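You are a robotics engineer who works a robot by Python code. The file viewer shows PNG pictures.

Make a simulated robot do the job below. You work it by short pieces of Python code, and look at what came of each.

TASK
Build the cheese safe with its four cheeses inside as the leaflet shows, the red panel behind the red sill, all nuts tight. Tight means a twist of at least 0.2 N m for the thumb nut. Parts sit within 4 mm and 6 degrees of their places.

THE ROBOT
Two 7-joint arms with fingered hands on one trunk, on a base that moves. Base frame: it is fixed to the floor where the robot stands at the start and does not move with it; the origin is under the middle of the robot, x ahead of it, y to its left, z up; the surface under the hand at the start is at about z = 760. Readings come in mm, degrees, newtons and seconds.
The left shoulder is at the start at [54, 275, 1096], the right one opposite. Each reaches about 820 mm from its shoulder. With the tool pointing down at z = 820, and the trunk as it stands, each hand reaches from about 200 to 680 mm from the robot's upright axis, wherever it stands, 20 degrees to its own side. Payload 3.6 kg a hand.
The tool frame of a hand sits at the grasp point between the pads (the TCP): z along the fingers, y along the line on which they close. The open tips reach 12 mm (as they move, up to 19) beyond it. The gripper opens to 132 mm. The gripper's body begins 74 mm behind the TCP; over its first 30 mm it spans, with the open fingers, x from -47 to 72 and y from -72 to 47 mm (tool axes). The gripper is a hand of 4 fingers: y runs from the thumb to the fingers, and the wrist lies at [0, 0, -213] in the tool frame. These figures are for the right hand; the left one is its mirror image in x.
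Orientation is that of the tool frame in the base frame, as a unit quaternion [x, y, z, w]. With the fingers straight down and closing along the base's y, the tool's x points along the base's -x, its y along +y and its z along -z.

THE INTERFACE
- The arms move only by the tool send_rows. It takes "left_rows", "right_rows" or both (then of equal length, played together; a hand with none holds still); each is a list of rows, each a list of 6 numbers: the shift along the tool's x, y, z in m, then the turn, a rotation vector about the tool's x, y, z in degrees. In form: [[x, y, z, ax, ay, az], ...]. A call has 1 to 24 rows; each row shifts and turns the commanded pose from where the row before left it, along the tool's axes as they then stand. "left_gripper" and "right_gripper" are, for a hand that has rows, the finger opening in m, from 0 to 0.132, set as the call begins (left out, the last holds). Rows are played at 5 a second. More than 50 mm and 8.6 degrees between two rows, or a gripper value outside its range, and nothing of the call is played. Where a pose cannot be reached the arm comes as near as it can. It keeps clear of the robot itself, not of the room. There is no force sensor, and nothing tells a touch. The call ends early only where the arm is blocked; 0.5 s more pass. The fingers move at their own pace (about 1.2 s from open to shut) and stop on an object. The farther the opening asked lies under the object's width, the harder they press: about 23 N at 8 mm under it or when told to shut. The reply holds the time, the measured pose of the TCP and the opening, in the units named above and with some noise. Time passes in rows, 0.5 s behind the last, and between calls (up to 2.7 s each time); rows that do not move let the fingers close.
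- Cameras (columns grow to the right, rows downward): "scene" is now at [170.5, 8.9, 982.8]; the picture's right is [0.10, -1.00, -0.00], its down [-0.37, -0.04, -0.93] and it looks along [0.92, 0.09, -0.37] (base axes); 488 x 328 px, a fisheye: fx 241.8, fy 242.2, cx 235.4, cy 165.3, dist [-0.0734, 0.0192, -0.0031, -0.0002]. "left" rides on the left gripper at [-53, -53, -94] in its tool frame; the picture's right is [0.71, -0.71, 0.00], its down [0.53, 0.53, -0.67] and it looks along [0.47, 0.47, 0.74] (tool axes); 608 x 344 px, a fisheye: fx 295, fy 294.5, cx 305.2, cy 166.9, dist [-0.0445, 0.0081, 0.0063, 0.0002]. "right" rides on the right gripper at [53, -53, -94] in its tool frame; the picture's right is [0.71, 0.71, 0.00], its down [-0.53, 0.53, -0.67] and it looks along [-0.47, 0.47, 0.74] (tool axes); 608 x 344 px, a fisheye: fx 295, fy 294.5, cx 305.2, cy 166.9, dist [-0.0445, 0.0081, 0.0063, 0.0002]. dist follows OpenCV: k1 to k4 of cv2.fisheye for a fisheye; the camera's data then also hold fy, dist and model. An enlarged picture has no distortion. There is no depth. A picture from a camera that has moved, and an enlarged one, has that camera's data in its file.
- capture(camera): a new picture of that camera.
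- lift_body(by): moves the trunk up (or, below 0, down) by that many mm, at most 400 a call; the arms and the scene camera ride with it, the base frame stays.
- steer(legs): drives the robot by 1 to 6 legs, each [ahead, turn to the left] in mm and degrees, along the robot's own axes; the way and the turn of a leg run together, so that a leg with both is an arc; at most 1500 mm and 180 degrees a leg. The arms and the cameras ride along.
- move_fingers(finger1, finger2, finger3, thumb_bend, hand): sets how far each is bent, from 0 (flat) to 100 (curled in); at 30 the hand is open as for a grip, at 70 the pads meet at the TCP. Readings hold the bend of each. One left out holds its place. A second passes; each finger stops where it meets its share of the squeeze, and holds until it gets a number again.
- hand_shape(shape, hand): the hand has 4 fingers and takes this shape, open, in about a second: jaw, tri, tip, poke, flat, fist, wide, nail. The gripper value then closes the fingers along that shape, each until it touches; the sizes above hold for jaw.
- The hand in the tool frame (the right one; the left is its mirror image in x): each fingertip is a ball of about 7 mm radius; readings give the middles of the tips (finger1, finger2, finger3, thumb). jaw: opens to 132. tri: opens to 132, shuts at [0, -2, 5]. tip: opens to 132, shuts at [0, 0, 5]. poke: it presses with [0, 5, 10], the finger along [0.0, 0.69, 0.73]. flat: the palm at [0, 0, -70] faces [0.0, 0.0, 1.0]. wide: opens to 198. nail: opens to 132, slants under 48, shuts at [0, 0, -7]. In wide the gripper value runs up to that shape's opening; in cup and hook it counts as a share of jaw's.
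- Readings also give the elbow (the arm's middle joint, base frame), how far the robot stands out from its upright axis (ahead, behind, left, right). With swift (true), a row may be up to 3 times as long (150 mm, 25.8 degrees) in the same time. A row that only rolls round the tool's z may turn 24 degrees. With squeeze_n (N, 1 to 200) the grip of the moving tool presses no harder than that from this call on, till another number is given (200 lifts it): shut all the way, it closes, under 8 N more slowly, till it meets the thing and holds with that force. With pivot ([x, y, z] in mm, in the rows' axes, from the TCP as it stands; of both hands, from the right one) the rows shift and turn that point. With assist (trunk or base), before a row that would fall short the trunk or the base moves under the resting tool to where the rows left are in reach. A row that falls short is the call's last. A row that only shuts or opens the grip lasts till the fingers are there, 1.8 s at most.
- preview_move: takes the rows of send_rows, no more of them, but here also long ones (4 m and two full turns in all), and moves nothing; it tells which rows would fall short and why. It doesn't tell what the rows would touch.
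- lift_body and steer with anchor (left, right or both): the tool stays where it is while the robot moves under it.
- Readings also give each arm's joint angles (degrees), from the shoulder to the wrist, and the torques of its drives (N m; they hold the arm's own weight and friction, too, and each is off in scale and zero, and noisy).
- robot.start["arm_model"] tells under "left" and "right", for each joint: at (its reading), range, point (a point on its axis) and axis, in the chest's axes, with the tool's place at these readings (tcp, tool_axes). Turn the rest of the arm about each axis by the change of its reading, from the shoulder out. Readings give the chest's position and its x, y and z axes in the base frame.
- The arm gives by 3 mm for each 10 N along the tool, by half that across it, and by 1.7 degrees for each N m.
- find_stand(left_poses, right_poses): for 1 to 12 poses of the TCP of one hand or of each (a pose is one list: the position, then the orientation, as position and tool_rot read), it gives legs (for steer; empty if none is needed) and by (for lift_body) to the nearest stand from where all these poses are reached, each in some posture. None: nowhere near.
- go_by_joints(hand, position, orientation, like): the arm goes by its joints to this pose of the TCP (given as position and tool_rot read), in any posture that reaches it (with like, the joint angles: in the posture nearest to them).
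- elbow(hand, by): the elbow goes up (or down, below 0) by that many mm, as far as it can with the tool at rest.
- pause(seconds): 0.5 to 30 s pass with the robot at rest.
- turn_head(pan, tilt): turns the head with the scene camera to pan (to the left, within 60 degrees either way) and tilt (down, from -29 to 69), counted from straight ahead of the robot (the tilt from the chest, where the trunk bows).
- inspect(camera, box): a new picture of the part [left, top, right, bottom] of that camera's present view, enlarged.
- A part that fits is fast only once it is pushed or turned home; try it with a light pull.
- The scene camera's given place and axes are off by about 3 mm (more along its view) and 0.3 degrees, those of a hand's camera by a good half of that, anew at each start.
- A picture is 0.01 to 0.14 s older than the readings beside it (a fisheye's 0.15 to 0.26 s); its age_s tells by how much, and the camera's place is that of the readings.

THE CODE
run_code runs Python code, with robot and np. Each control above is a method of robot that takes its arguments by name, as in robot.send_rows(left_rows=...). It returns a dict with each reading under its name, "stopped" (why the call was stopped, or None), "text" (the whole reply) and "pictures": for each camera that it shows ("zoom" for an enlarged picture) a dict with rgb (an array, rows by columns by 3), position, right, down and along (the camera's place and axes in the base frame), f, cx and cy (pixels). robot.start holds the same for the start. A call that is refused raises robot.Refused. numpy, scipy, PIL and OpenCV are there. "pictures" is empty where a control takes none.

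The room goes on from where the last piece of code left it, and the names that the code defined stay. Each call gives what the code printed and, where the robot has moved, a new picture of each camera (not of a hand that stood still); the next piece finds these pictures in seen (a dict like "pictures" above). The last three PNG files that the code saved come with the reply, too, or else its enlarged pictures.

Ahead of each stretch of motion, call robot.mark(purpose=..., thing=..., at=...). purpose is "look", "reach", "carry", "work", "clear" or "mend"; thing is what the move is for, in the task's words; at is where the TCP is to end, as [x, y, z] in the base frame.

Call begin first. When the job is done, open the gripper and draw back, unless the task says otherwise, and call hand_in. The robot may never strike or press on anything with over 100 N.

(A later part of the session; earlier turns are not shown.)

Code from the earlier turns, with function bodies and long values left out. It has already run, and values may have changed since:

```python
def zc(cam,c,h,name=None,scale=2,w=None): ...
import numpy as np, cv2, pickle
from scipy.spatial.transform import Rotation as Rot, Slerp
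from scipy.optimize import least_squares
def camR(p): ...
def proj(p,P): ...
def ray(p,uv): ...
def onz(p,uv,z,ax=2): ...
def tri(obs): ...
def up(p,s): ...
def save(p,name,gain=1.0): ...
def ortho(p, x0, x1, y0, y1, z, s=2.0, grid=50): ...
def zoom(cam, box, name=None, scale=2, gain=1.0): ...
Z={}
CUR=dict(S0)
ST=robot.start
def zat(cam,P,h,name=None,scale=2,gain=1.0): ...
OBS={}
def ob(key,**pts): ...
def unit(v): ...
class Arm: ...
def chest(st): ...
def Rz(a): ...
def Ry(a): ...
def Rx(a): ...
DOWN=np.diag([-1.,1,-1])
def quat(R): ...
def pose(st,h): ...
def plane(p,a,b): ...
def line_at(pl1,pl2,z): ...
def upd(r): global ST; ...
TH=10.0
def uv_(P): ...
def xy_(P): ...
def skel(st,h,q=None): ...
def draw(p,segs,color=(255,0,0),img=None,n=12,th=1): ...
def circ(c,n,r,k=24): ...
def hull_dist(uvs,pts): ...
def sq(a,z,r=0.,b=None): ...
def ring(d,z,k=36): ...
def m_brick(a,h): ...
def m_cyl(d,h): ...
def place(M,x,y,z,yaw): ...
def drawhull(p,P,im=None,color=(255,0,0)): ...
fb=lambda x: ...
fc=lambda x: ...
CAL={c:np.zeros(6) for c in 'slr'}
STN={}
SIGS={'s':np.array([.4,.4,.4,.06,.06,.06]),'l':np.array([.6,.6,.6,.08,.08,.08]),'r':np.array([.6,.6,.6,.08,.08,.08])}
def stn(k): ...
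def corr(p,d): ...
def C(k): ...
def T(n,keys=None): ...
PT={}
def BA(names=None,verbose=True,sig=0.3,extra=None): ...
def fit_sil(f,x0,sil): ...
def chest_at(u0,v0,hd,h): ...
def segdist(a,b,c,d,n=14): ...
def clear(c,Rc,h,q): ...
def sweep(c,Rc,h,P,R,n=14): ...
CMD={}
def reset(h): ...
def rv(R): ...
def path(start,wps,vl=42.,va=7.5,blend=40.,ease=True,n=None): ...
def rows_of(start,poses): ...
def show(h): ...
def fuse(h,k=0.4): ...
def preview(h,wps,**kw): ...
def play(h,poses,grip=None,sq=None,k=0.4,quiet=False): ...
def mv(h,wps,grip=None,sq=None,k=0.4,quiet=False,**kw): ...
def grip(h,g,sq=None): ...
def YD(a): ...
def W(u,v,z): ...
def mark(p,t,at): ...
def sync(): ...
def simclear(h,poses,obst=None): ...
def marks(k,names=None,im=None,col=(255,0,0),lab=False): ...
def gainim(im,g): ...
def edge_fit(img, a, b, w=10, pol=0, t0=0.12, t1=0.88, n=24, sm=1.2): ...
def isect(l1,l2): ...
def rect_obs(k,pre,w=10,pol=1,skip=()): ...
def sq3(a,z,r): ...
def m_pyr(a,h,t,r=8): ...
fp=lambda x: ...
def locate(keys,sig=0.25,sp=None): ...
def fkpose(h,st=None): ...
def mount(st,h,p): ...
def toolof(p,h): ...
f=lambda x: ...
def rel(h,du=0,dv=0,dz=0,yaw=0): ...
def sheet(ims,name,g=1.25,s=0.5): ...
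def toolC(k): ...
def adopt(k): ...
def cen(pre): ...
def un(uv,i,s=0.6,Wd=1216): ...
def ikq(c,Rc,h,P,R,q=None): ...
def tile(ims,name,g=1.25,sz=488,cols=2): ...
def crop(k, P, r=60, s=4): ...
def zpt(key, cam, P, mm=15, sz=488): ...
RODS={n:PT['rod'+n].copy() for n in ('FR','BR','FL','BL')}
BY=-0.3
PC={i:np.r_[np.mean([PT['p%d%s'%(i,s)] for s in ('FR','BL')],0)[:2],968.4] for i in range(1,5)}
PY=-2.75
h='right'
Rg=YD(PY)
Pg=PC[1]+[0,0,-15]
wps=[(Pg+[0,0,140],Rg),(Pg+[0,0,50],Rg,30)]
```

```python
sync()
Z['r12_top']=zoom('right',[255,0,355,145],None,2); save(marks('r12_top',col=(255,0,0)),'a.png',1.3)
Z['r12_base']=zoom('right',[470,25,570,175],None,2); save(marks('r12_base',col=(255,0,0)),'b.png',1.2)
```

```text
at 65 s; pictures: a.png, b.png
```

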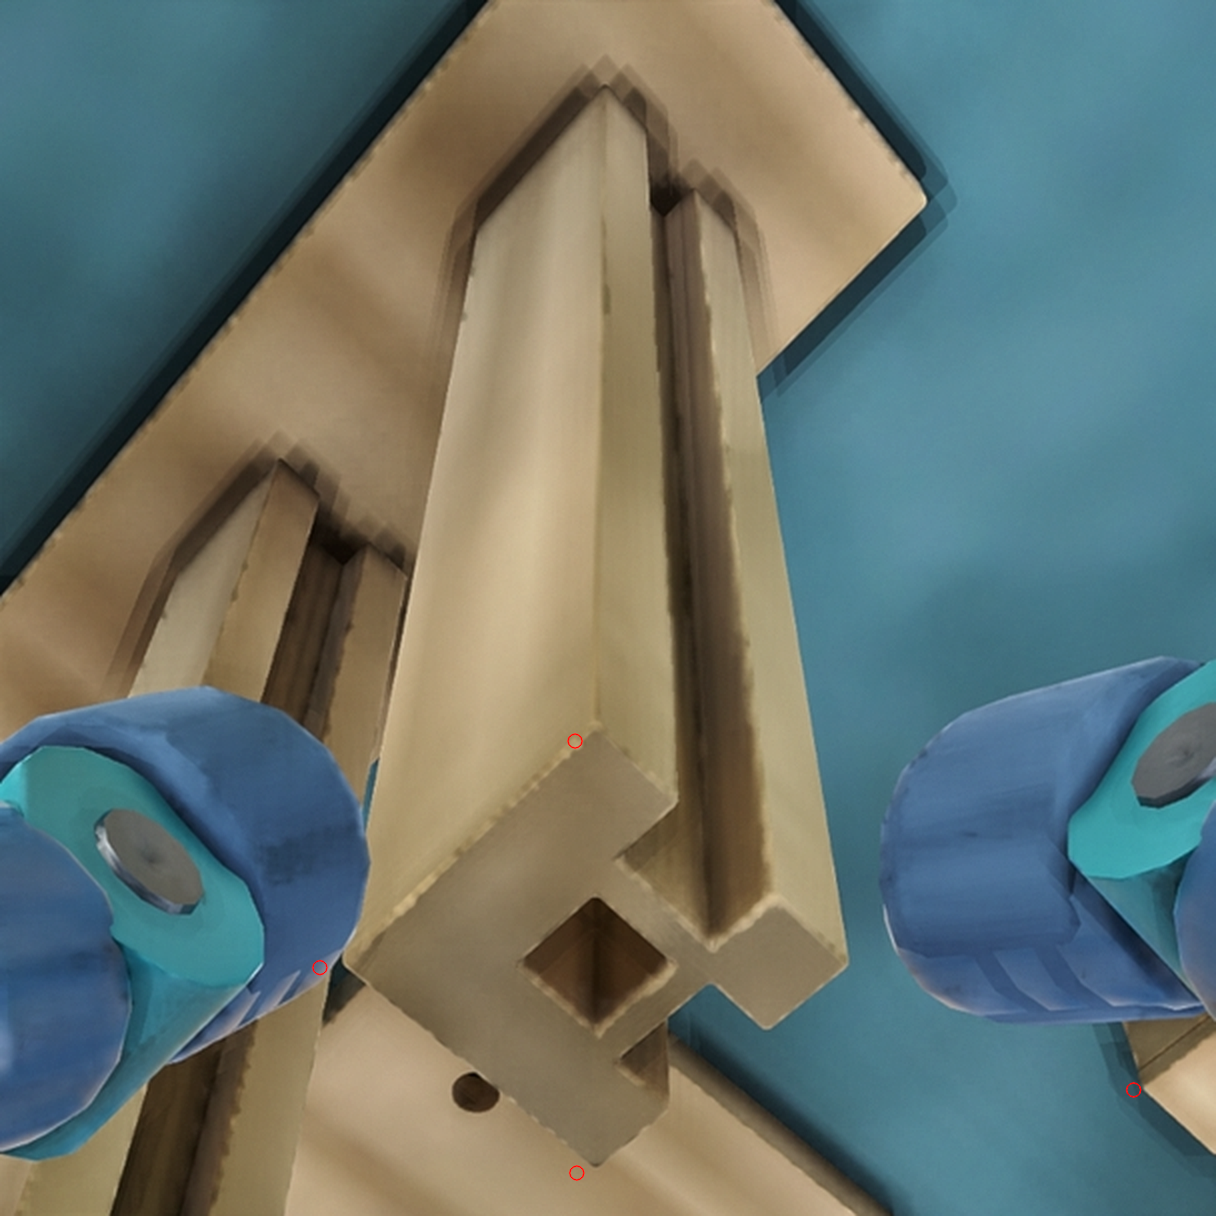

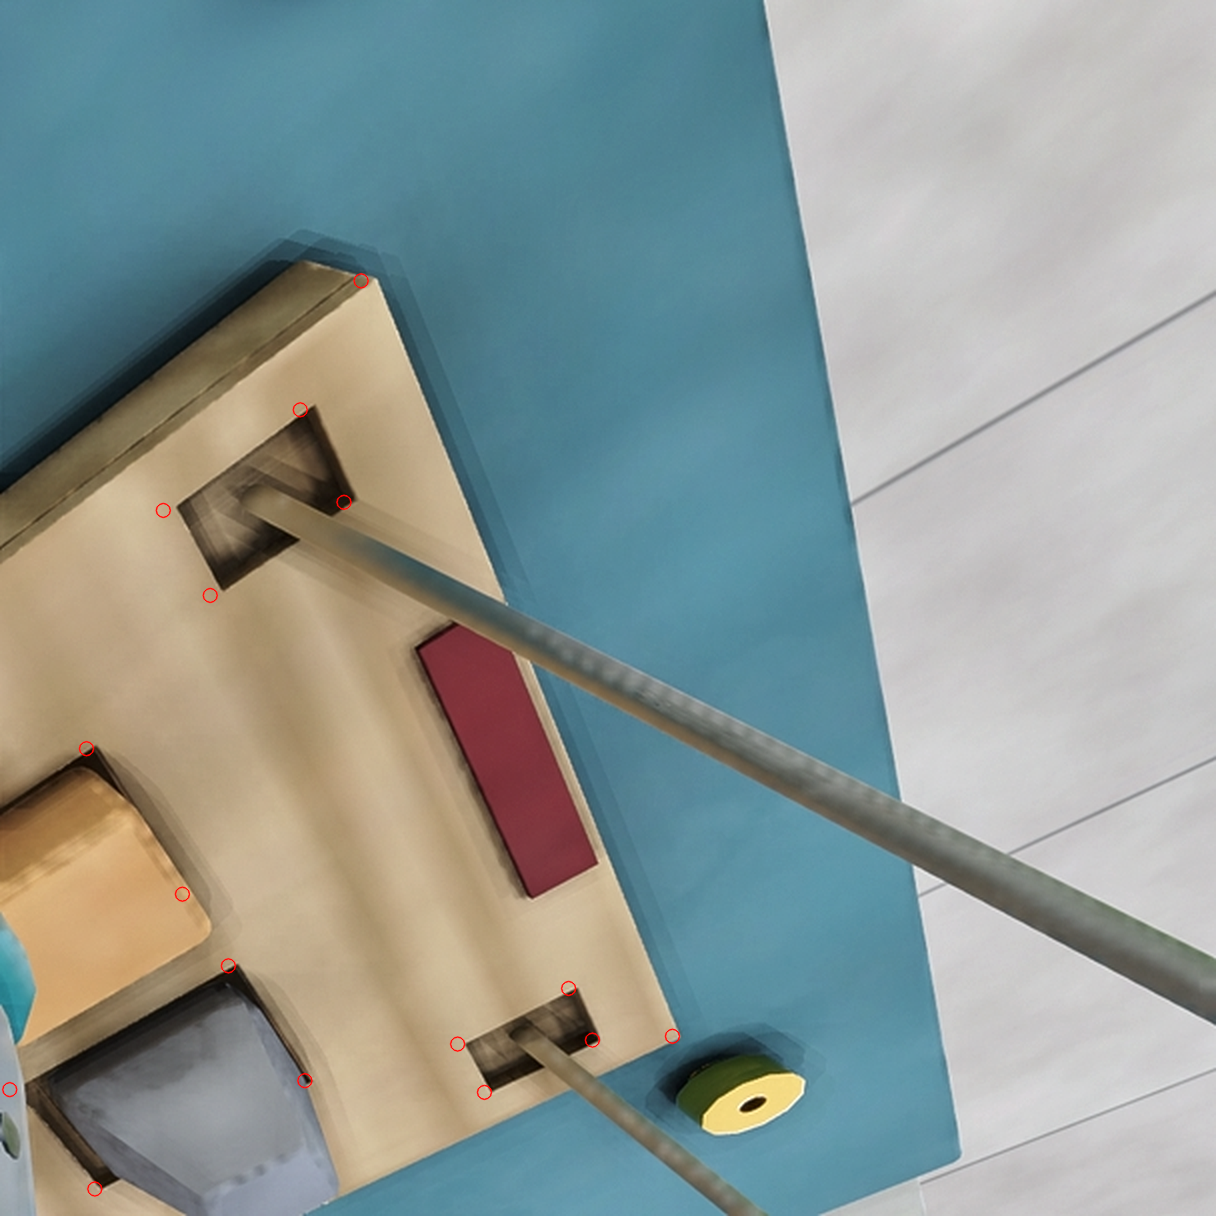

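```python
ob('r12_top',p1FR=(596,720),p1BL=(596,1170),p1BR=(339,964),bBR=(1142,1086))
ob('r12_base',bFR=(377,280),sFR_FR=(316,404),sFR_BR=(176,507),sFR_BL=(222,591),sFR_FL=(357,499),sFL_FR=(577,987),sFL_BR=(465,1043),sFL_BL=(491,1091),sFL_FL=(599,1038),bFL=(679,1035),pR_FR=(95,745),pL_FR=(237,963),nutFL=(753,1104))
BA()
p=C('r12_top'); q=[onz(p,uv,968.3) for uv in [(596,720),(852,964),(596,1170),(339,964),(596,894),(675,965),(597,1037),(518,965),(681,801),(776,890),(612,860),(712,951)]]
q=np.array(q); c0=q[:4].mean(0); print(((q-c0)@Rz(TH+PY))[:,:2].round(1).tolist()); print(uv_(c0),STN[stn('r12_top')])
print('foot',[uv_(onz(p,uv,768)) for uv in [(604,84),(477,229),(735,232)]])
adopt('r12_top')
Pg=np.r_[c0[:2],953.4]
mv(h,[(Pg+[0,0,30],Rg),(Pg,Rg,12)],vl=15,k=0)
grip(h,0,sq=20)
```

```text
s [ 0.42  2.78  0.6  -0.13  0.19 -0.07] +- [0.55 0.84 0.74 0.06 0.07 0.06]
l [-1.54 -0.63 -1.09  0.1  -0.06  0.12] +- [0.49 0.73 0.75 0.06 0.07 0.06]
r [-1.31  0.18 -0.31 -0.02  0.06  0.01] +- [0.91 0.88 1.05 0.08 0.09 0.08]
rms 0.4601509388343091 max station [1.95 1.07 0.89 0.12 0.06 0.08]
[[-13.0, -12.9], [-13.0, 12.9], [12.9, 12.9], [13.0, -12.9], [-4.0, -3.9], [-3.9, 4.1], [4.3, 4.4], [4.0, -3.8], [-13.0, -4.8], [-13.1, 4.7], [-6.6, -5.0], [-6.6, 5.1]]
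[ 584.36 -113.57  968.3 ] [-0.97  0.05  0.89 -0.06  0.01 -0.05]
foot [array([ 571.46, -125.53,  768.  ]), array([ 596.93, -126.84,  768.  ]), array([572.36, -99.41, 768.  ])]
adopt [-2.54  0.82  0.77] [-0.03 -0.13  0.12]
right t=66 uv [ 585.6 -115.9  952.7] d_uv [ 1.2 -2.4 -0.7] d_rot [-0.1   0.13 -0.37] gap 45.2 elbow [ 544. -379. 1283.] q [ 41.  74. -70. 119.  67. -68.   0.] tq [7.28, 5.46, 2.7, 3.34, -0.23, 0.01, 0.03]
right t=68 uv [ 586.1 -116.   953. ] d_uv [ 1.7 -2.5 -0.4] d_rot [-0.11  0.01 -0.37] gap 20.6 elbow [ 544. -379. 1283.] q [ 41.  74. -70. 119.  67. -68.   0.] tq [7.15, 4.72, 2.65, 3.27, -0.17, 0.0, 0.03]
  tips [[11.0, 0.3, 3.2], [-0.2, 12.0, 3.2], [-15.8, 0.7, 5.3], [-0.1, -15.7, 5.6]] bend [69.0, 68.0, 65.0, 64.0]
at 68 s; pictures: scene, right
```

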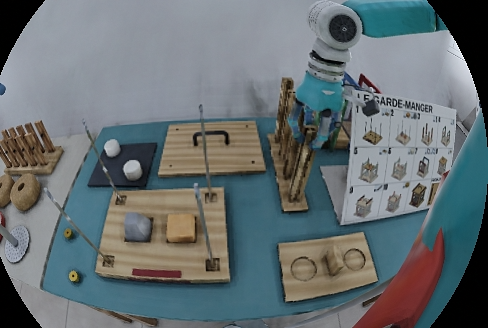

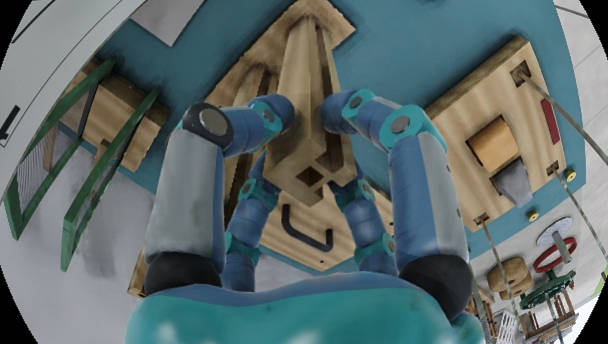

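```python
sync()
Z['r13_top']=zoom('right',[215,5,400,215],'a.png',2,1.3)
Z['s13_g']=zoom('scene',[275,105,335,215],'b.png',2,1.3)
```

```text
at 68 s; pictures: a.png, b.png
```

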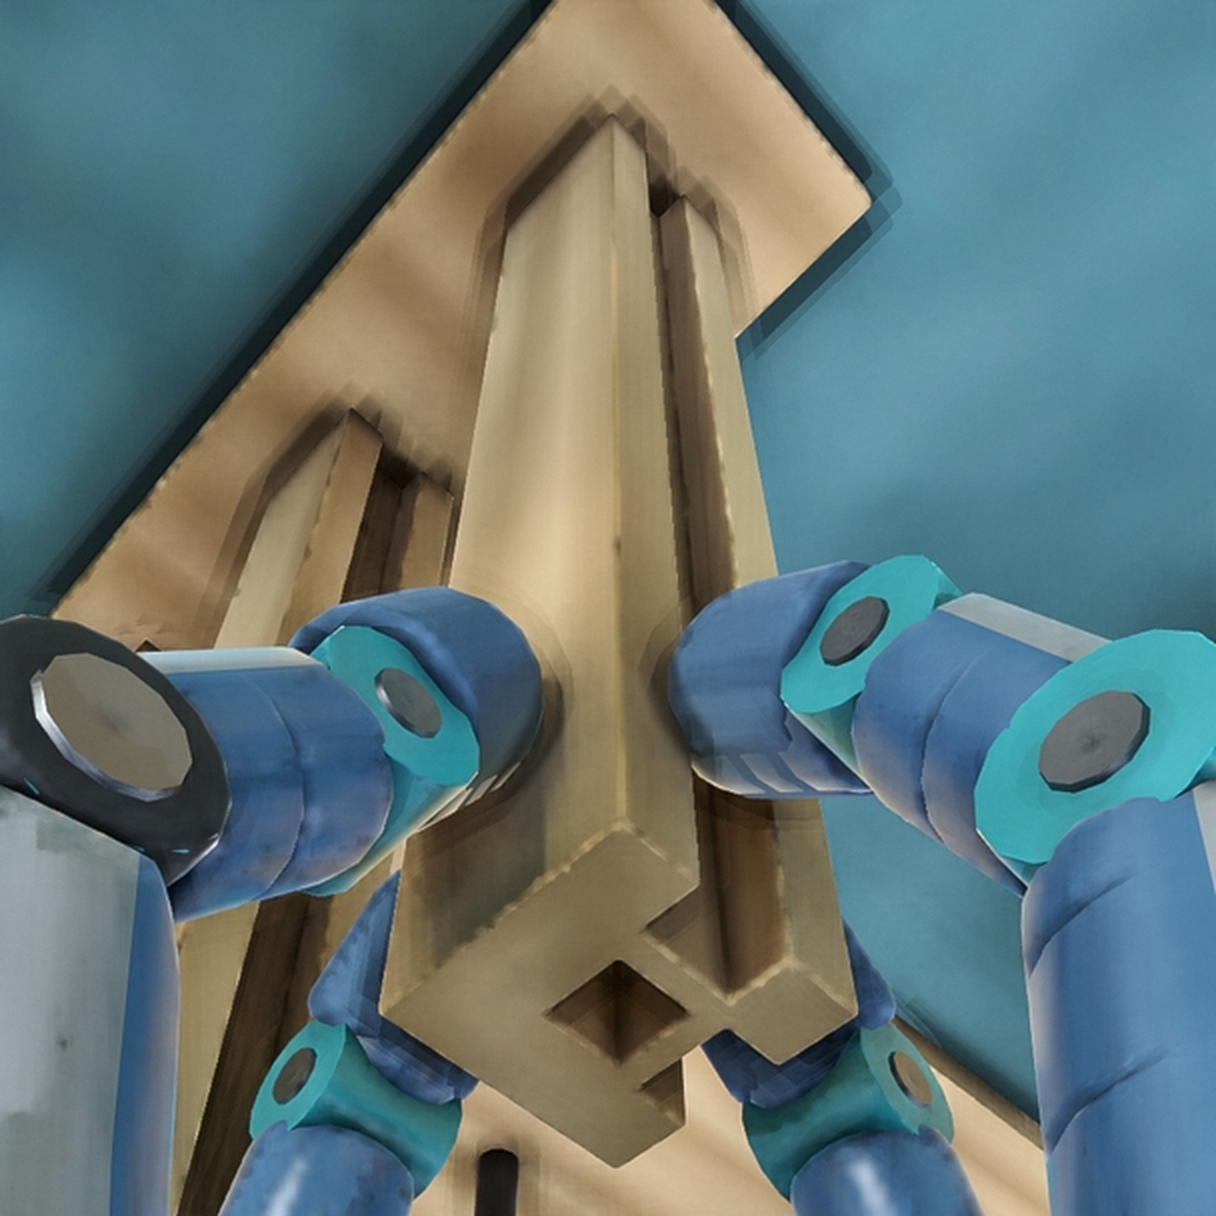

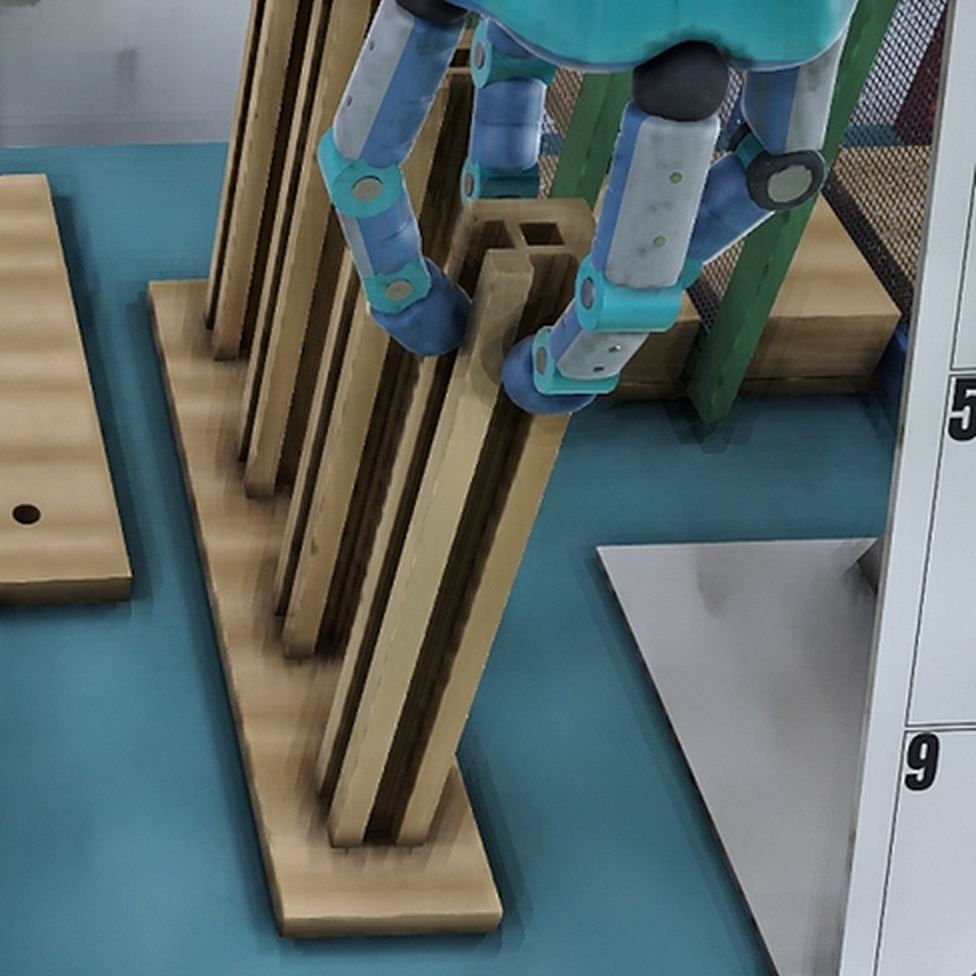

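```python
fuse(h,.3)
P0,R0=CMD[h]; Rq=YD(90+BY); Pq=RODS['BL']+[0,0,185+20]
wps=[(P0+[0,0,25],R0,10),(P0+[0,0,90],R0,25),(np.r_[P0[:2],1245],R0),(np.r_[Pq[:2],1245],Rq),(Pq,Rq,15)]
print(preview(h,wps+[(Pq-[0,0,260],Rq)]))
mark('carry','the first post, to the back left rod',Pq-[0,0,260])
mv(h,wps[:2],k=0)
print(ST['right_fingertips'])
```

```text
right hand would fall short: row 24 (row 24: the arm would meet the robot's body; short by 9.0 mm and 0.0 degrees; the last pose is in reach with the trunk moved by -50.0 mm; with assist the robot looks for a place from which the rows are in reach)
right fingertips at the last pose, as now bent (base frame): [[533.0, 385.0, 963.0], [520.0, 394.0, 963.0], [529.0, 412.0, 961.0], [547.0, 399.0, 961.0]]
right t=70 uv [ 587.1 -114.2 1043.6] d_uv [2.2 0.1 0.3] d_rot [-0.08  0.01 -0.26] gap 20.8 elbow [ 540. -390. 1336.] q [ 48.  82. -63. 127.  79. -76.  -0.] tq [7.59, 4.64, 3.01, 1.96, -0.16, -0.12, 0.02]
[[11.0, 0.3, 3.2], [-0.2, 12.0, 3.2], [-16.3, -0.7, 3.3], [-0.1, -15.7, 5.6]]
at 70 s; pictures: scene, right
```

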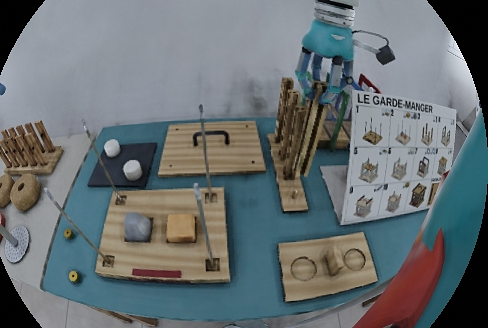

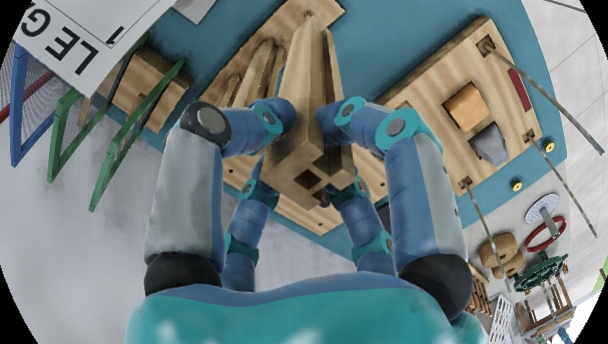

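```python
def pv(h,poses):
    t=robot.preview_move(**{h+'_rows':rows_of(CMD[h],poses)})['text']; return t.split('\n')[0]
for n,yaw in [('BL',90),('FL',90),('BR',0),('FR',0)]:
    P=RODS[n]; R=YD(yaw)
    print(n,pv(h,[(np.r_[CMD[h][0][:2],1245],CMD[h][1]),(np.r_[P[:2],1245],R),(np.r_[P[:2],1100],R),(np.r_[P[:2],1030],R),(np.r_[P[:2],1000],R),(np.r_[P[:2],964],R)]))
c,Rc=chest(ST)
for dh in (0,-50,-70,-90):
    print(dh)
    for n in ('BL','FL','FR'):
        for z in (1245,964):
            q,e=ikq(c+[0,0,dh],Rc,h,np.r_[RODS[n][:2],z+3],YD(0),np.array(ST['right_joint angles'])); print('  ',n,z,q.round(),round(e,1))
```

```text
BL right hand would fall short: row 6 (row 6: the arm would meet the robot's body; short by 9.0 mm and 0.0 degrees; the last pose is in reach with the trunk moved by -50.0 mm; with assist the robot looks for a place from which the rows are in reach)
FL every row is in reach
BR every row is in reach
FR every row is in reach
0
   BL 1245 [ 100.    9.  -63.   38.   88. -101.  -11.] 0.0
   BL 964 [ 78. -10. -70.  11.  78. -74. -25.] 1.8
   FL 1245 [  99.    9.  -61.   70.   92. -102.   22.] 0.0
   FL 964 [ 69.  -2. -73.  61.  66. -83.  15.] 0.0
   FR 1245 [  88.   43.  -55.  126.  105. -102.   43.] 0.0
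   FR 964 [ 53.  34. -76. 119.  58. -90.  33.] 0.0
-50
   BL 1245 [ 107.    7.  -63.   27.   90. -105.  -17.] 0.0
   BL 964 [ 79.   1. -68.  32.  75. -82. -14.] 0.0
   FL 1245 [ 105.    9.  -59.   66.   96. -105.   20.] 0.0
   FL 964 [ 74.   1. -71.  67.  70. -88.  18.] 0.0
   FR 1245 [  94.   45.  -52.  122.  113. -104.   41.] 0.0
   FR 964 [ 58.  36. -72. 124.  65. -94.  36.] 0.0
-70
   BL 1245 [ 111.    3.  -63.   17.   90. -106.  -22.] 0.0
   BL 964 [ 81.   3. -68.  36.  76. -84. -13.] 0.0
   FL 1245 [ 107.   10.  -58.   63.   97. -107.   19.] 0.0
   FL 964 [ 76.   2. -70.  69.  72. -89.  19.] 0.0
   FR 1245 [  97.   45.  -52.  120.  115. -105.   41.] 0.0
   FR 964 [ 60.  36. -71. 125.  68. -95.  37.] 0.0
-90
   BL 1245 [ 114.    4.  -67.   15.   95. -107.  -23.] 3.8
   BL 964 [ 82.   4. -67.  39.  77. -86. -11.] 0.0
   FL 1245 [ 110.    9.  -58.   60.   99. -108.   18.] 0.0
   FL 964 [ 78.   3. -69.  70.  73. -91.  20.] 0.0
   FR 1245 [  99.   46.  -51.  117.  118. -106.   40.] 0.0
   FR 964 [ 63.  37. -69. 127.  72. -96.  38.] 0.0
at 70 s; pictures: scene
```

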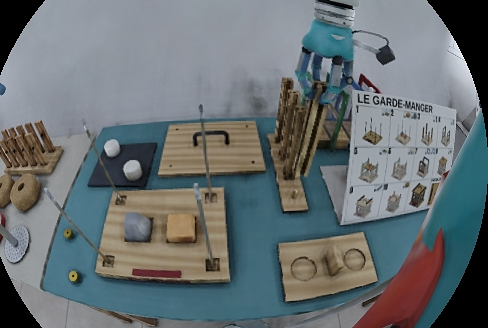

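```python
r=upd(robot.lift_body(by=-40,anchor='right')); show(h); reset('left'); fuse(h,.5)
P0,R0=CMD[h]
wps=[(np.r_[P0[:2],1243],R0),(np.r_[Pq[:2],1243],Rq),(Pq,Rq,12)]
t=preview(h,wps+[(Pq-[0,0,262],Rq)]); print(t)
assert 'every row' in t
mv(h,wps,k=.3,blend=25)
```

```text
right t=71 uv [ 586.1 -115.6 1043.8] d_uv [ 1.3 -1.3  0.5] d_rot [-0.08  0.01 -0.26] gap 21.1 elbow [ 539. -393. 1322.] q [ 52.  86. -62. 129.  84. -78.  -0.] tq [7.72, 4.45, 3.19, 1.46, -0.12, -0.19, 0.02]
every row is in reach
right fingertips at the last pose, as now bent (base frame): [[533.0, 385.0, 961.0], [519.0, 395.0, 961.0], [528.0, 412.0, 960.0], [547.0, 399.0, 960.0]]
right t=76 uv [ 591.9  300.6 1227.3] d_uv [1.1 2.5 1.4] d_rot [0.25 0.06 0.12] gap 20.7 elbow [ 499.   31. 1385.] q [ 104.   10.  -68.   34.   94. -101. -103.] tq [13.51, 4.56, 1.74, 0.92, -0.24, 0.0, 0.03]
at 75 s; pictures: scene, right, left
```

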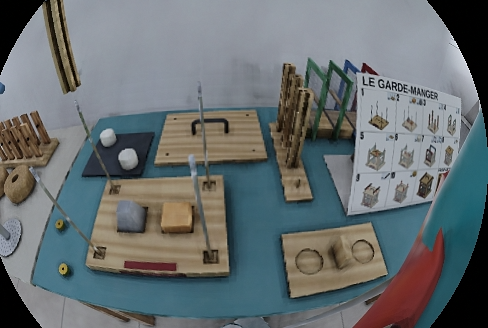

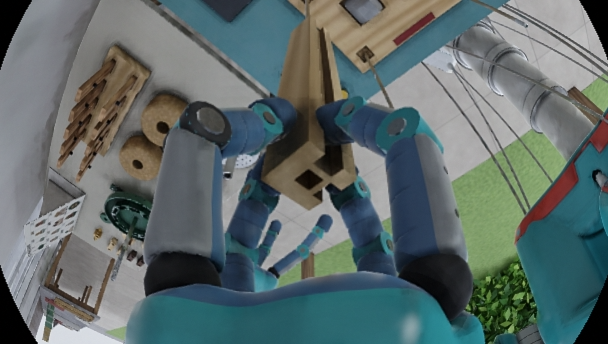

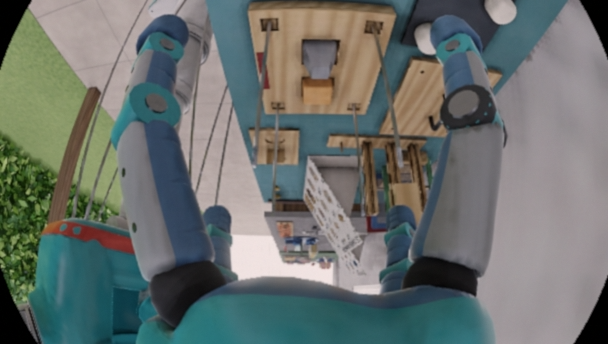

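```python
sync()
PC_={'FR':(-13,-13),'FL':(-13,13),'BL':(13,13),'BR':(13,-13)}   # corners as the post stood in its rack
def postpt(n): return np.array([*PC_[n[1:]],0. if n[0]=='b' else 200.])
def post_segs(P,R):
    o=[(-13,-13),(-13,-4.8),(-6.6,-4.8),(-6.6,4.8),(-13,4.8),(-13,13),(-4.8,13),(-4.8,6.6),(4.8,6.6),(4.8,13),(13,13),(13,-13)]
    S=[]
    for z in (0,200):
        S+=[(P+R@[*o[i-1],z],P+R@[*o[i],z]) for i in range(len(o))]
    return S
def labels(k,pts,im,col=(255,255,0)):
    p=C(k)
    for n,X in pts.items():
        u,v=proj(p,X)[0]
        if 0<u<im.shape[1] and 0<v<im.shape[0]:
            cv2.circle(im,(int(u*16),int(v*16)),3*16,col,1,cv2.LINE_AA,4); cv2.putText(im,n,(int(u)+10,int(v)+22),0,.45,col,1,cv2.LINE_AA)
    return im
NK=[20]
def post_look(rod,Pb,Rb,mm=32,hand=True):
    NK[0]+=1; i=NK[0]; mid=(RODS[rod]+Pb)/2+[0,0,4]; ims=[]
    for c,cam in (('s','scene'),('l','left')):
        k=zpt(f'{c}{i}',cam,mid,mm,700)
        ims.append(labels(k,{**{'b'+n:Pb+Rb@postpt('b'+n) for n in PC_},'rod':RODS[rod]},Z[k]['rgb'].copy()))
    tile(ims,'a.png',1.3,700)
    if hand:
        k=f'r{i}'; Z[k]=zoom('right',[225,0,395,215],None,2)
        save(labels(k,{**{t+n:Pb+Rb@postpt(t+n) for n in PC_ for t in 'bt'}},Z[k]['rgb'].copy()),'b.png',1.3)
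    print('pictures',i); return i
Pt,Rt=pose(ST,h); Rb=Rt@DOWN; Pb=Pt+Rb@[0,0,-185]
post_look('BL',Pb,Rb)
```

```text
pictures 21
at 75 s; pictures: a.png, b.png
```

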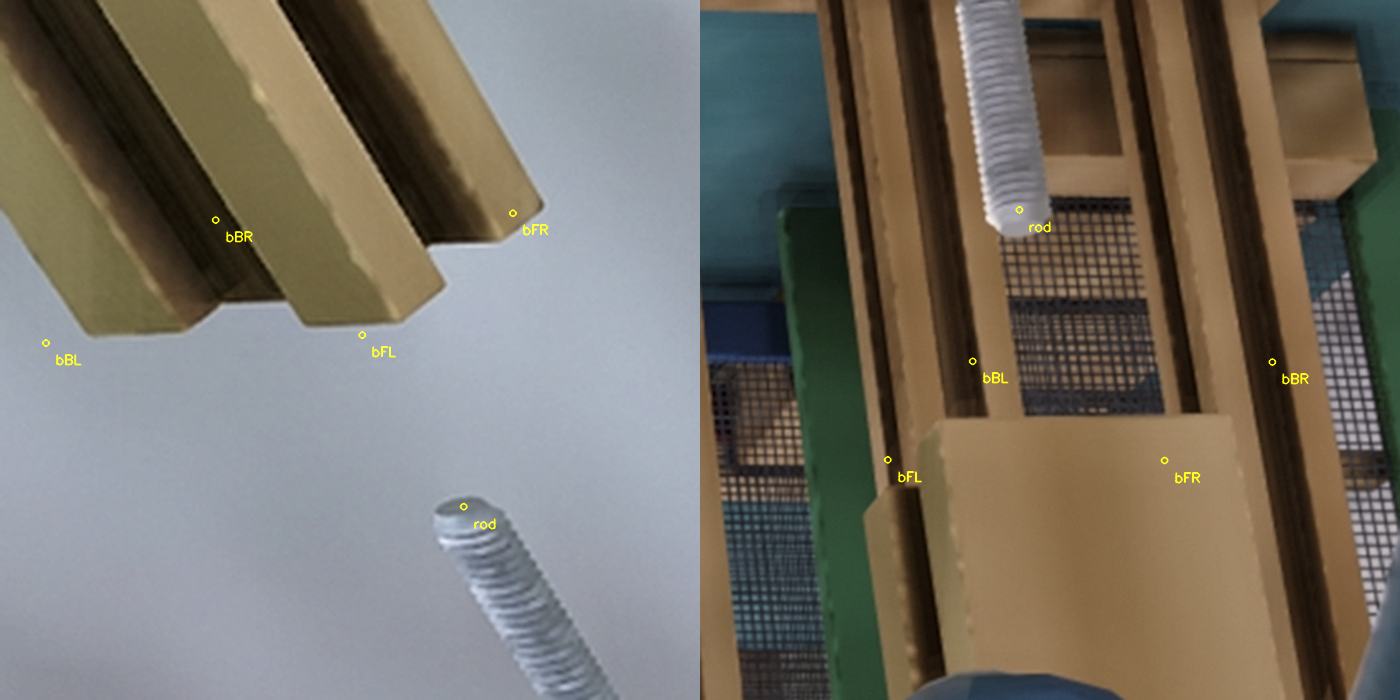

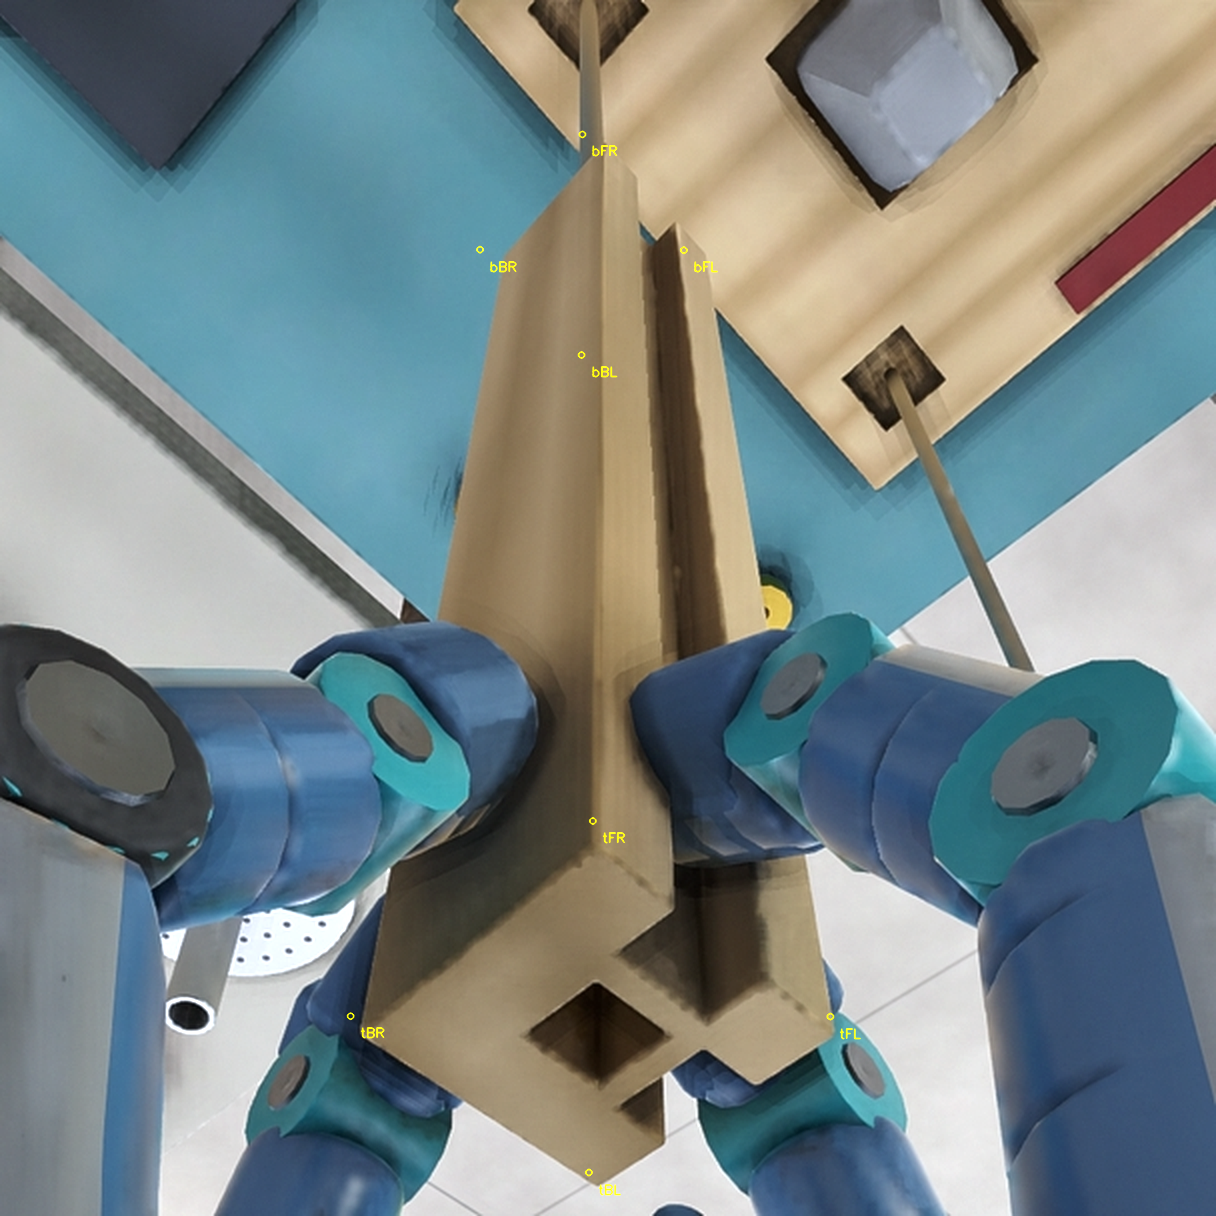

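```python
def solve_obj(model,P0,R0,obs,fixed={},sig=0.15,prior=(10,3),verbose=True):
    """model(name)->point in the object's frame; obs: {key:{name:uv}}; names in fixed are world points.
    Every camera station gets its own small correction."""
    sts=sorted({stn(k) for k in obs}); si={s:i for i,s in enumerate(sts)}
    def unpack(x): return P0+x[:3],Rot.from_rotvec(np.radians(x[3:6])).as_matrix()@R0
    def res(x):
        P,R=unpack(x); out=[]
        for k,o in obs.items():
            i=si[stn(k)]; p=corr(Z[k],CAL[k[0]]+x[6+6*i:12+6*i])
            for n,uv in o.items():
                X=fixed[n] if n in fixed else P+R@model(n)
                out.append(np.cross(X-p['position'],ray(p,uv))/sig)
        for s,i in si.items(): out.append(x[6+6*i:12+6*i]/(SIGS[s[0]]*1.3))
        out.append(x[:3]/prior[0]); out.append(x[3:6]/prior[1])
        return np.concatenate(out)
    f=least_squares(res,np.zeros(6+6*len(sts)),loss='soft_l1',f_scale=2); P,R=unpack(f.x)
    for s,i in si.items(): STN[s]=f.x[6+6*i:12+6*i]
    sd=np.sqrt(np.diag(np.linalg.inv(f.jac.T@f.jac)))[:6]
    if verbose:
        j=0; bad=[]
        for k,o in obs.items():
            for n in o:
                e=np.linalg.norm(f.fun[j:j+3])*sig; j+=3
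                if e>0.35: bad.append((k,n,round(e,2)))
        print('sd',sd,'off>0.35mm:',bad)
    return P,R
def L7(d): return {n:(uv[0]-700,uv[1]) for n,uv in d.items()}
def post_solve(i,rod,Pb,Rb,s,l,r=None):
    obs={f's{i}':s}
    if l: obs[f'l{i}']=L7(l)
    if r: obs[f'r{i}']=r
    P,R=solve_obj(postpt,Pb,Rb,obs,{'rod':RODS[rod]})
    y=np.degrees(np.arctan2(*uv_(R[:,0])[[1,0]]))-BY
    print('bottom-rod',uv_(P-RODS[rod]),'top-bottom',uv_(R[:,2]*200)[:2],'yaw',round((y+45)%90-45,2))
    return P,R
Pb,Rb=post_solve(21,'BL',Pb,Rb,dict(bBL=(88,336),bFL=(399,323),bFR=(544,205),rod=(462,508)),dict(bBL=(941,421),bBR=(1231,415),bFL=(863,517),rod=(1017,223)),
   dict(bFR=(606,146),bBR=(499,267),bFL=(709,260),tFR=(597,851),tBR=(360,1036),tFL=(835,1033),tBL=(598,1187)))
Pt,Rt=toolC('r21'); print('in hand',Rt.T@(Pb-Pt),Rt.T@(Pb+Rb[:,2]*200-Pt), 'tool-cmd',uv_(Pt-CMD[h][0]),uv_(rv(Rt@CMD[h][1].T)))
```

```text
sd [0.18 0.23 0.19 0.13 0.13 0.22] off>0.35mm: [('s21', 'bBL', np.float64(0.36)), ('l21', 'rod', np.float64(0.42)), ('r21', 'bBR', np.float64(1.26)), ('r21', 'tFR', np.float64(0.41))]
bottom-rod [-0.66 -1.57 23.21] top-bottom [2.67 2.14] yaw 1.18
in hand [  1.2    4.09 185.1 ] [ -1.44   1.31 -14.86] tool-cmd [ 3.02 -1.58  2.89] [ 0.07 -0.05  0.2 ]
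at 75 s; pictures: none, as the robot has not moved
```

```python
def carry_to(h,Pb,Rb,Pd,Rd):
    D=Rd@Rb.T; P,R=CMD[h]; return Pd+D@(P-Pb),D@R
Rd=Rz(TH+BY+90); Pd=RODS['BL']+[0,0,10]
mv(h,[carry_to(h,Pb,Rb,Pd,Rd)],vl=5,k=0); Pb,Rb=Pd,Rd
for c in ('scene','left','right'): upd(robot.capture(camera=c))
post_look('BL',Pb,Rb,mm=27)
```

```text
right t=77 uv [ 591.4  298.6 1214.5] d_uv [2.1 0.1 1.4] d_rot [-0.06  0.38 -0.05] gap 21.7 elbow [ 511.   22. 1374.] q [102.  12. -68.  40.  94. -99. -98.] tq [13.57, 4.22, 2.13, 0.26, -0.2, -0.06, -0.03]
pictures 22
at 77 s; pictures: scene, right, a.png, b.png
```

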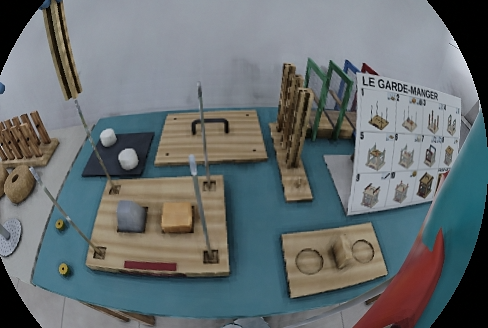

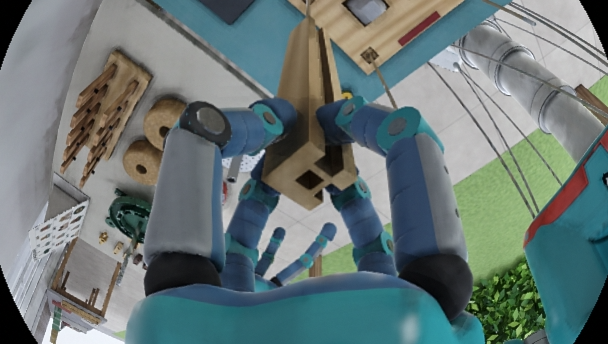

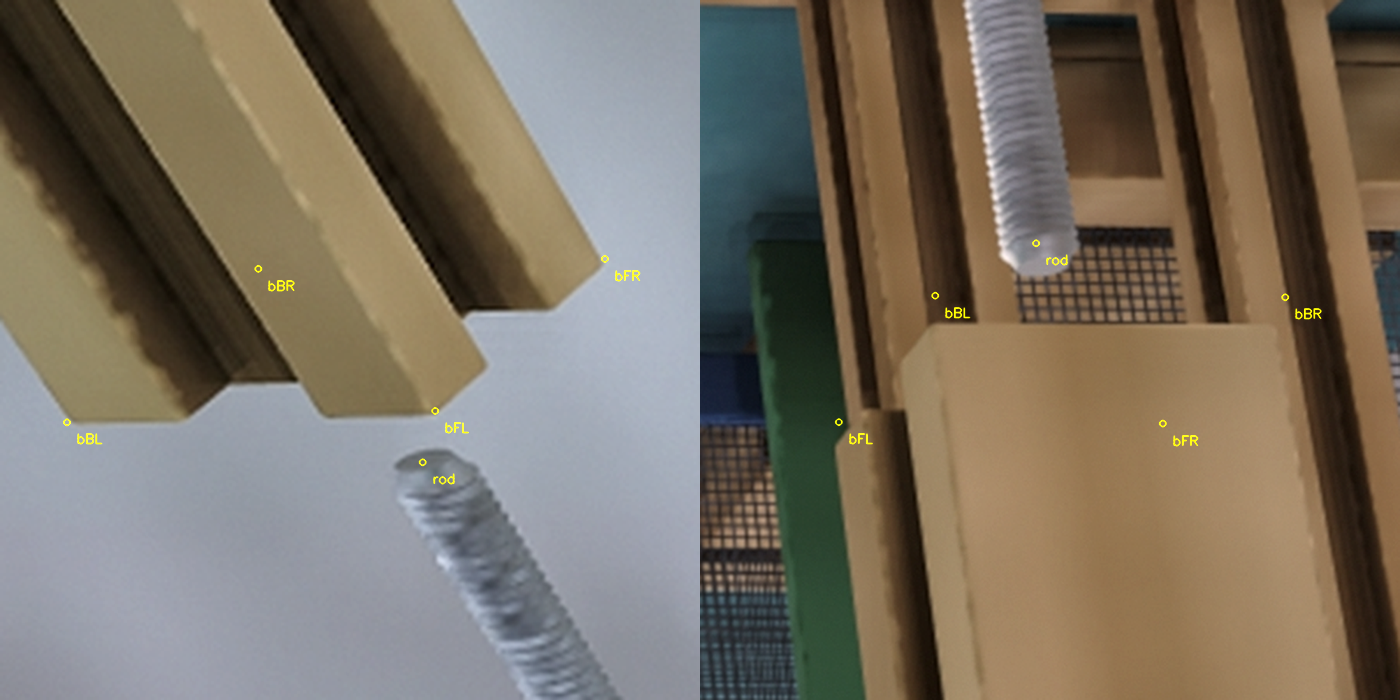

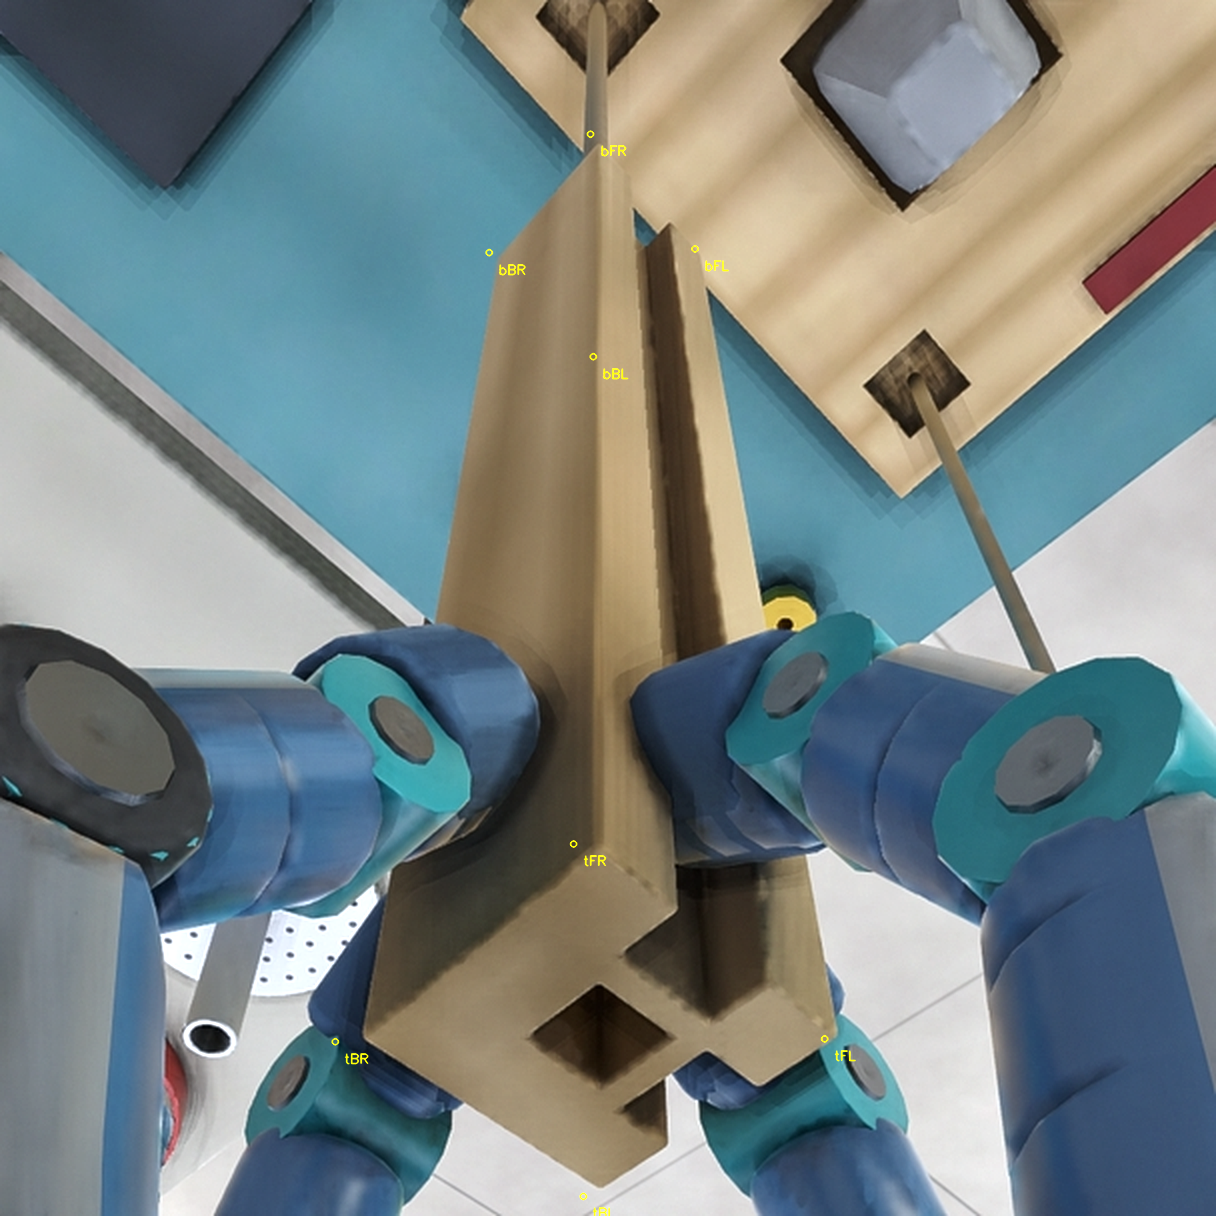

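```python
Pb,Rb=post_solve(22,'BL',Pb,Rb,dict(bBL=(73,422),bFL=(437,415),bFR=(606,262),rod=(424,463)),dict(bBL=(930,324),bBR=(1277,325),bFL=(835,447),rod=(1035,259)),
   dict(bFR=(600,144),bBR=(498,259),bFL=(703,260),tFR=(599,853),tBR=(362,1036),tFL=(839,1035),tBL=(601,1188)))
```

```text
sd [0.16 0.2  0.15 0.12 0.13 0.22] off>0.35mm: [('r22', 'bFL', np.float64(0.37)), ('r22', 'tFR', np.float64(0.43))]
bottom-rod [-0.44 -0.59 10.38] top-bottom [-0.16 -0.16] yaw -0.45
at 77 s; pictures: none, as the robot has not moved
```

```python
def inhand_shift(k0,k1,box):
    a=cv2.cvtColor(Z[k0]['rgb'],cv2.COLOR_RGB2GRAY).astype(np.float32); b=cv2.cvtColor(Z[k1]['rgb'],cv2.COLOR_RGB2GRAY).astype(np.float32)
    x0,y0,x1,y1=box; m=70; t=a[y0:y1,x0:x1]; s=b[max(0,y0-m):y1+m,max(0,x0-m):x1+m]; r=cv2.matchTemplate(s,t,cv2.TM_CCOEFF_NORMED); _,mx,_,loc=cv2.minMaxLoc(r)
    return loc[0]+max(0,x0-m)-x0,loc[1]+max(0,y0-m)-y0,round(mx,2)
mv(h,[(*rel(h,.3,.4,-6,.45),4),(*rel(h,.3,.4,-17.5,.45),4)],k=0)
Z['r23']=zoom('right',[225,0,395,215],None,2); print(inhand_shift('r22','r23',(500,900,800,1120)))
save(Z['r23']['rgb'][:500,300:900],'a.png',1.3)
```

```text
right t=79 uv [ 591.   299.3 1196.5] d_uv [1.3 0.4 0.9] d_rot [-0.27 -0.09 -0.25] gap 21.7 elbow [ 516.   21. 1371.] q [101.  12. -70.  43.  94. -97. -97.] tq [13.6, 3.38, 2.26, 0.37, -0.23, -0.11, -0.01]
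(0, 0, 0.99)
at 79 s; pictures: scene, right, a.png
```

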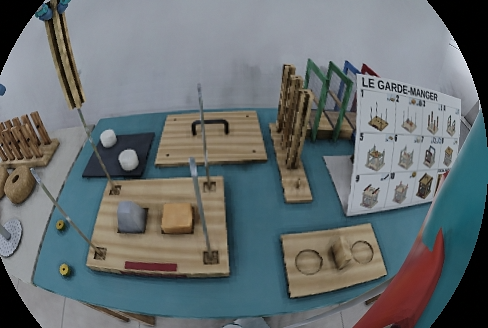

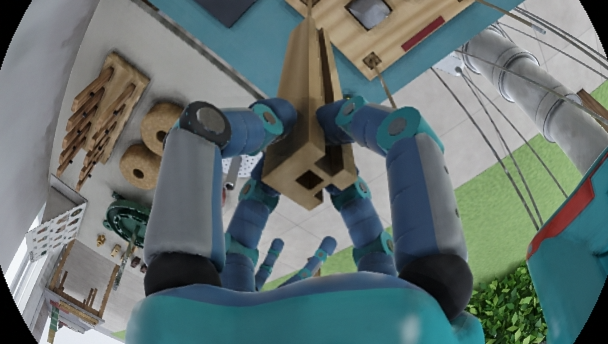

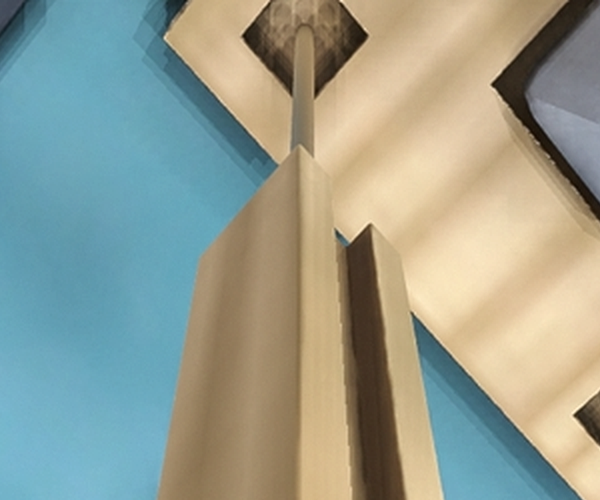

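```python
mv(h,[rel(h,0,0,-222)],vl=15,k=0)
Z['r24']=zoom('right',[225,0,395,215],None,2); print(inhand_shift('r22','r24',(500,900,800,1120)))
for c in ('scene','left','right'): upd(robot.capture(camera=c))
def foot_look(rod,z=790):
    NK[0]+=5; i=NK[0]; ims=[]; P=np.r_[RODS[rod][:2],z]
    for c,cam in (('s','scene'),('l','left'),('r','right')):
        k=zpt(f'{c}{i}',cam,P,28,500); ims.append(labels(k,{s:PT['s'+rod+'_'+s] for s in PC_},Z[k]['rgb'].copy()))
    tile(ims,'a.png',1.4,500,3); print('pictures',i)
foot_look('BL')
```

```text
right t=82 uv [589.8 299.9 974.8] d_uv [0.2 1.  1.2] d_rot [-0.09  0.05 -0.09] gap 21.9 elbow [ 502.   24. 1250.] q [  81.    3.  -78.   37.   84.  -78. -100.] tq [12.57, 2.09, 1.61, 2.04, -0.16, -0.53, 0.03]
(-2, 0, 0.78)
pictures 27
at 82 s; pictures: scene, right, a.png
```

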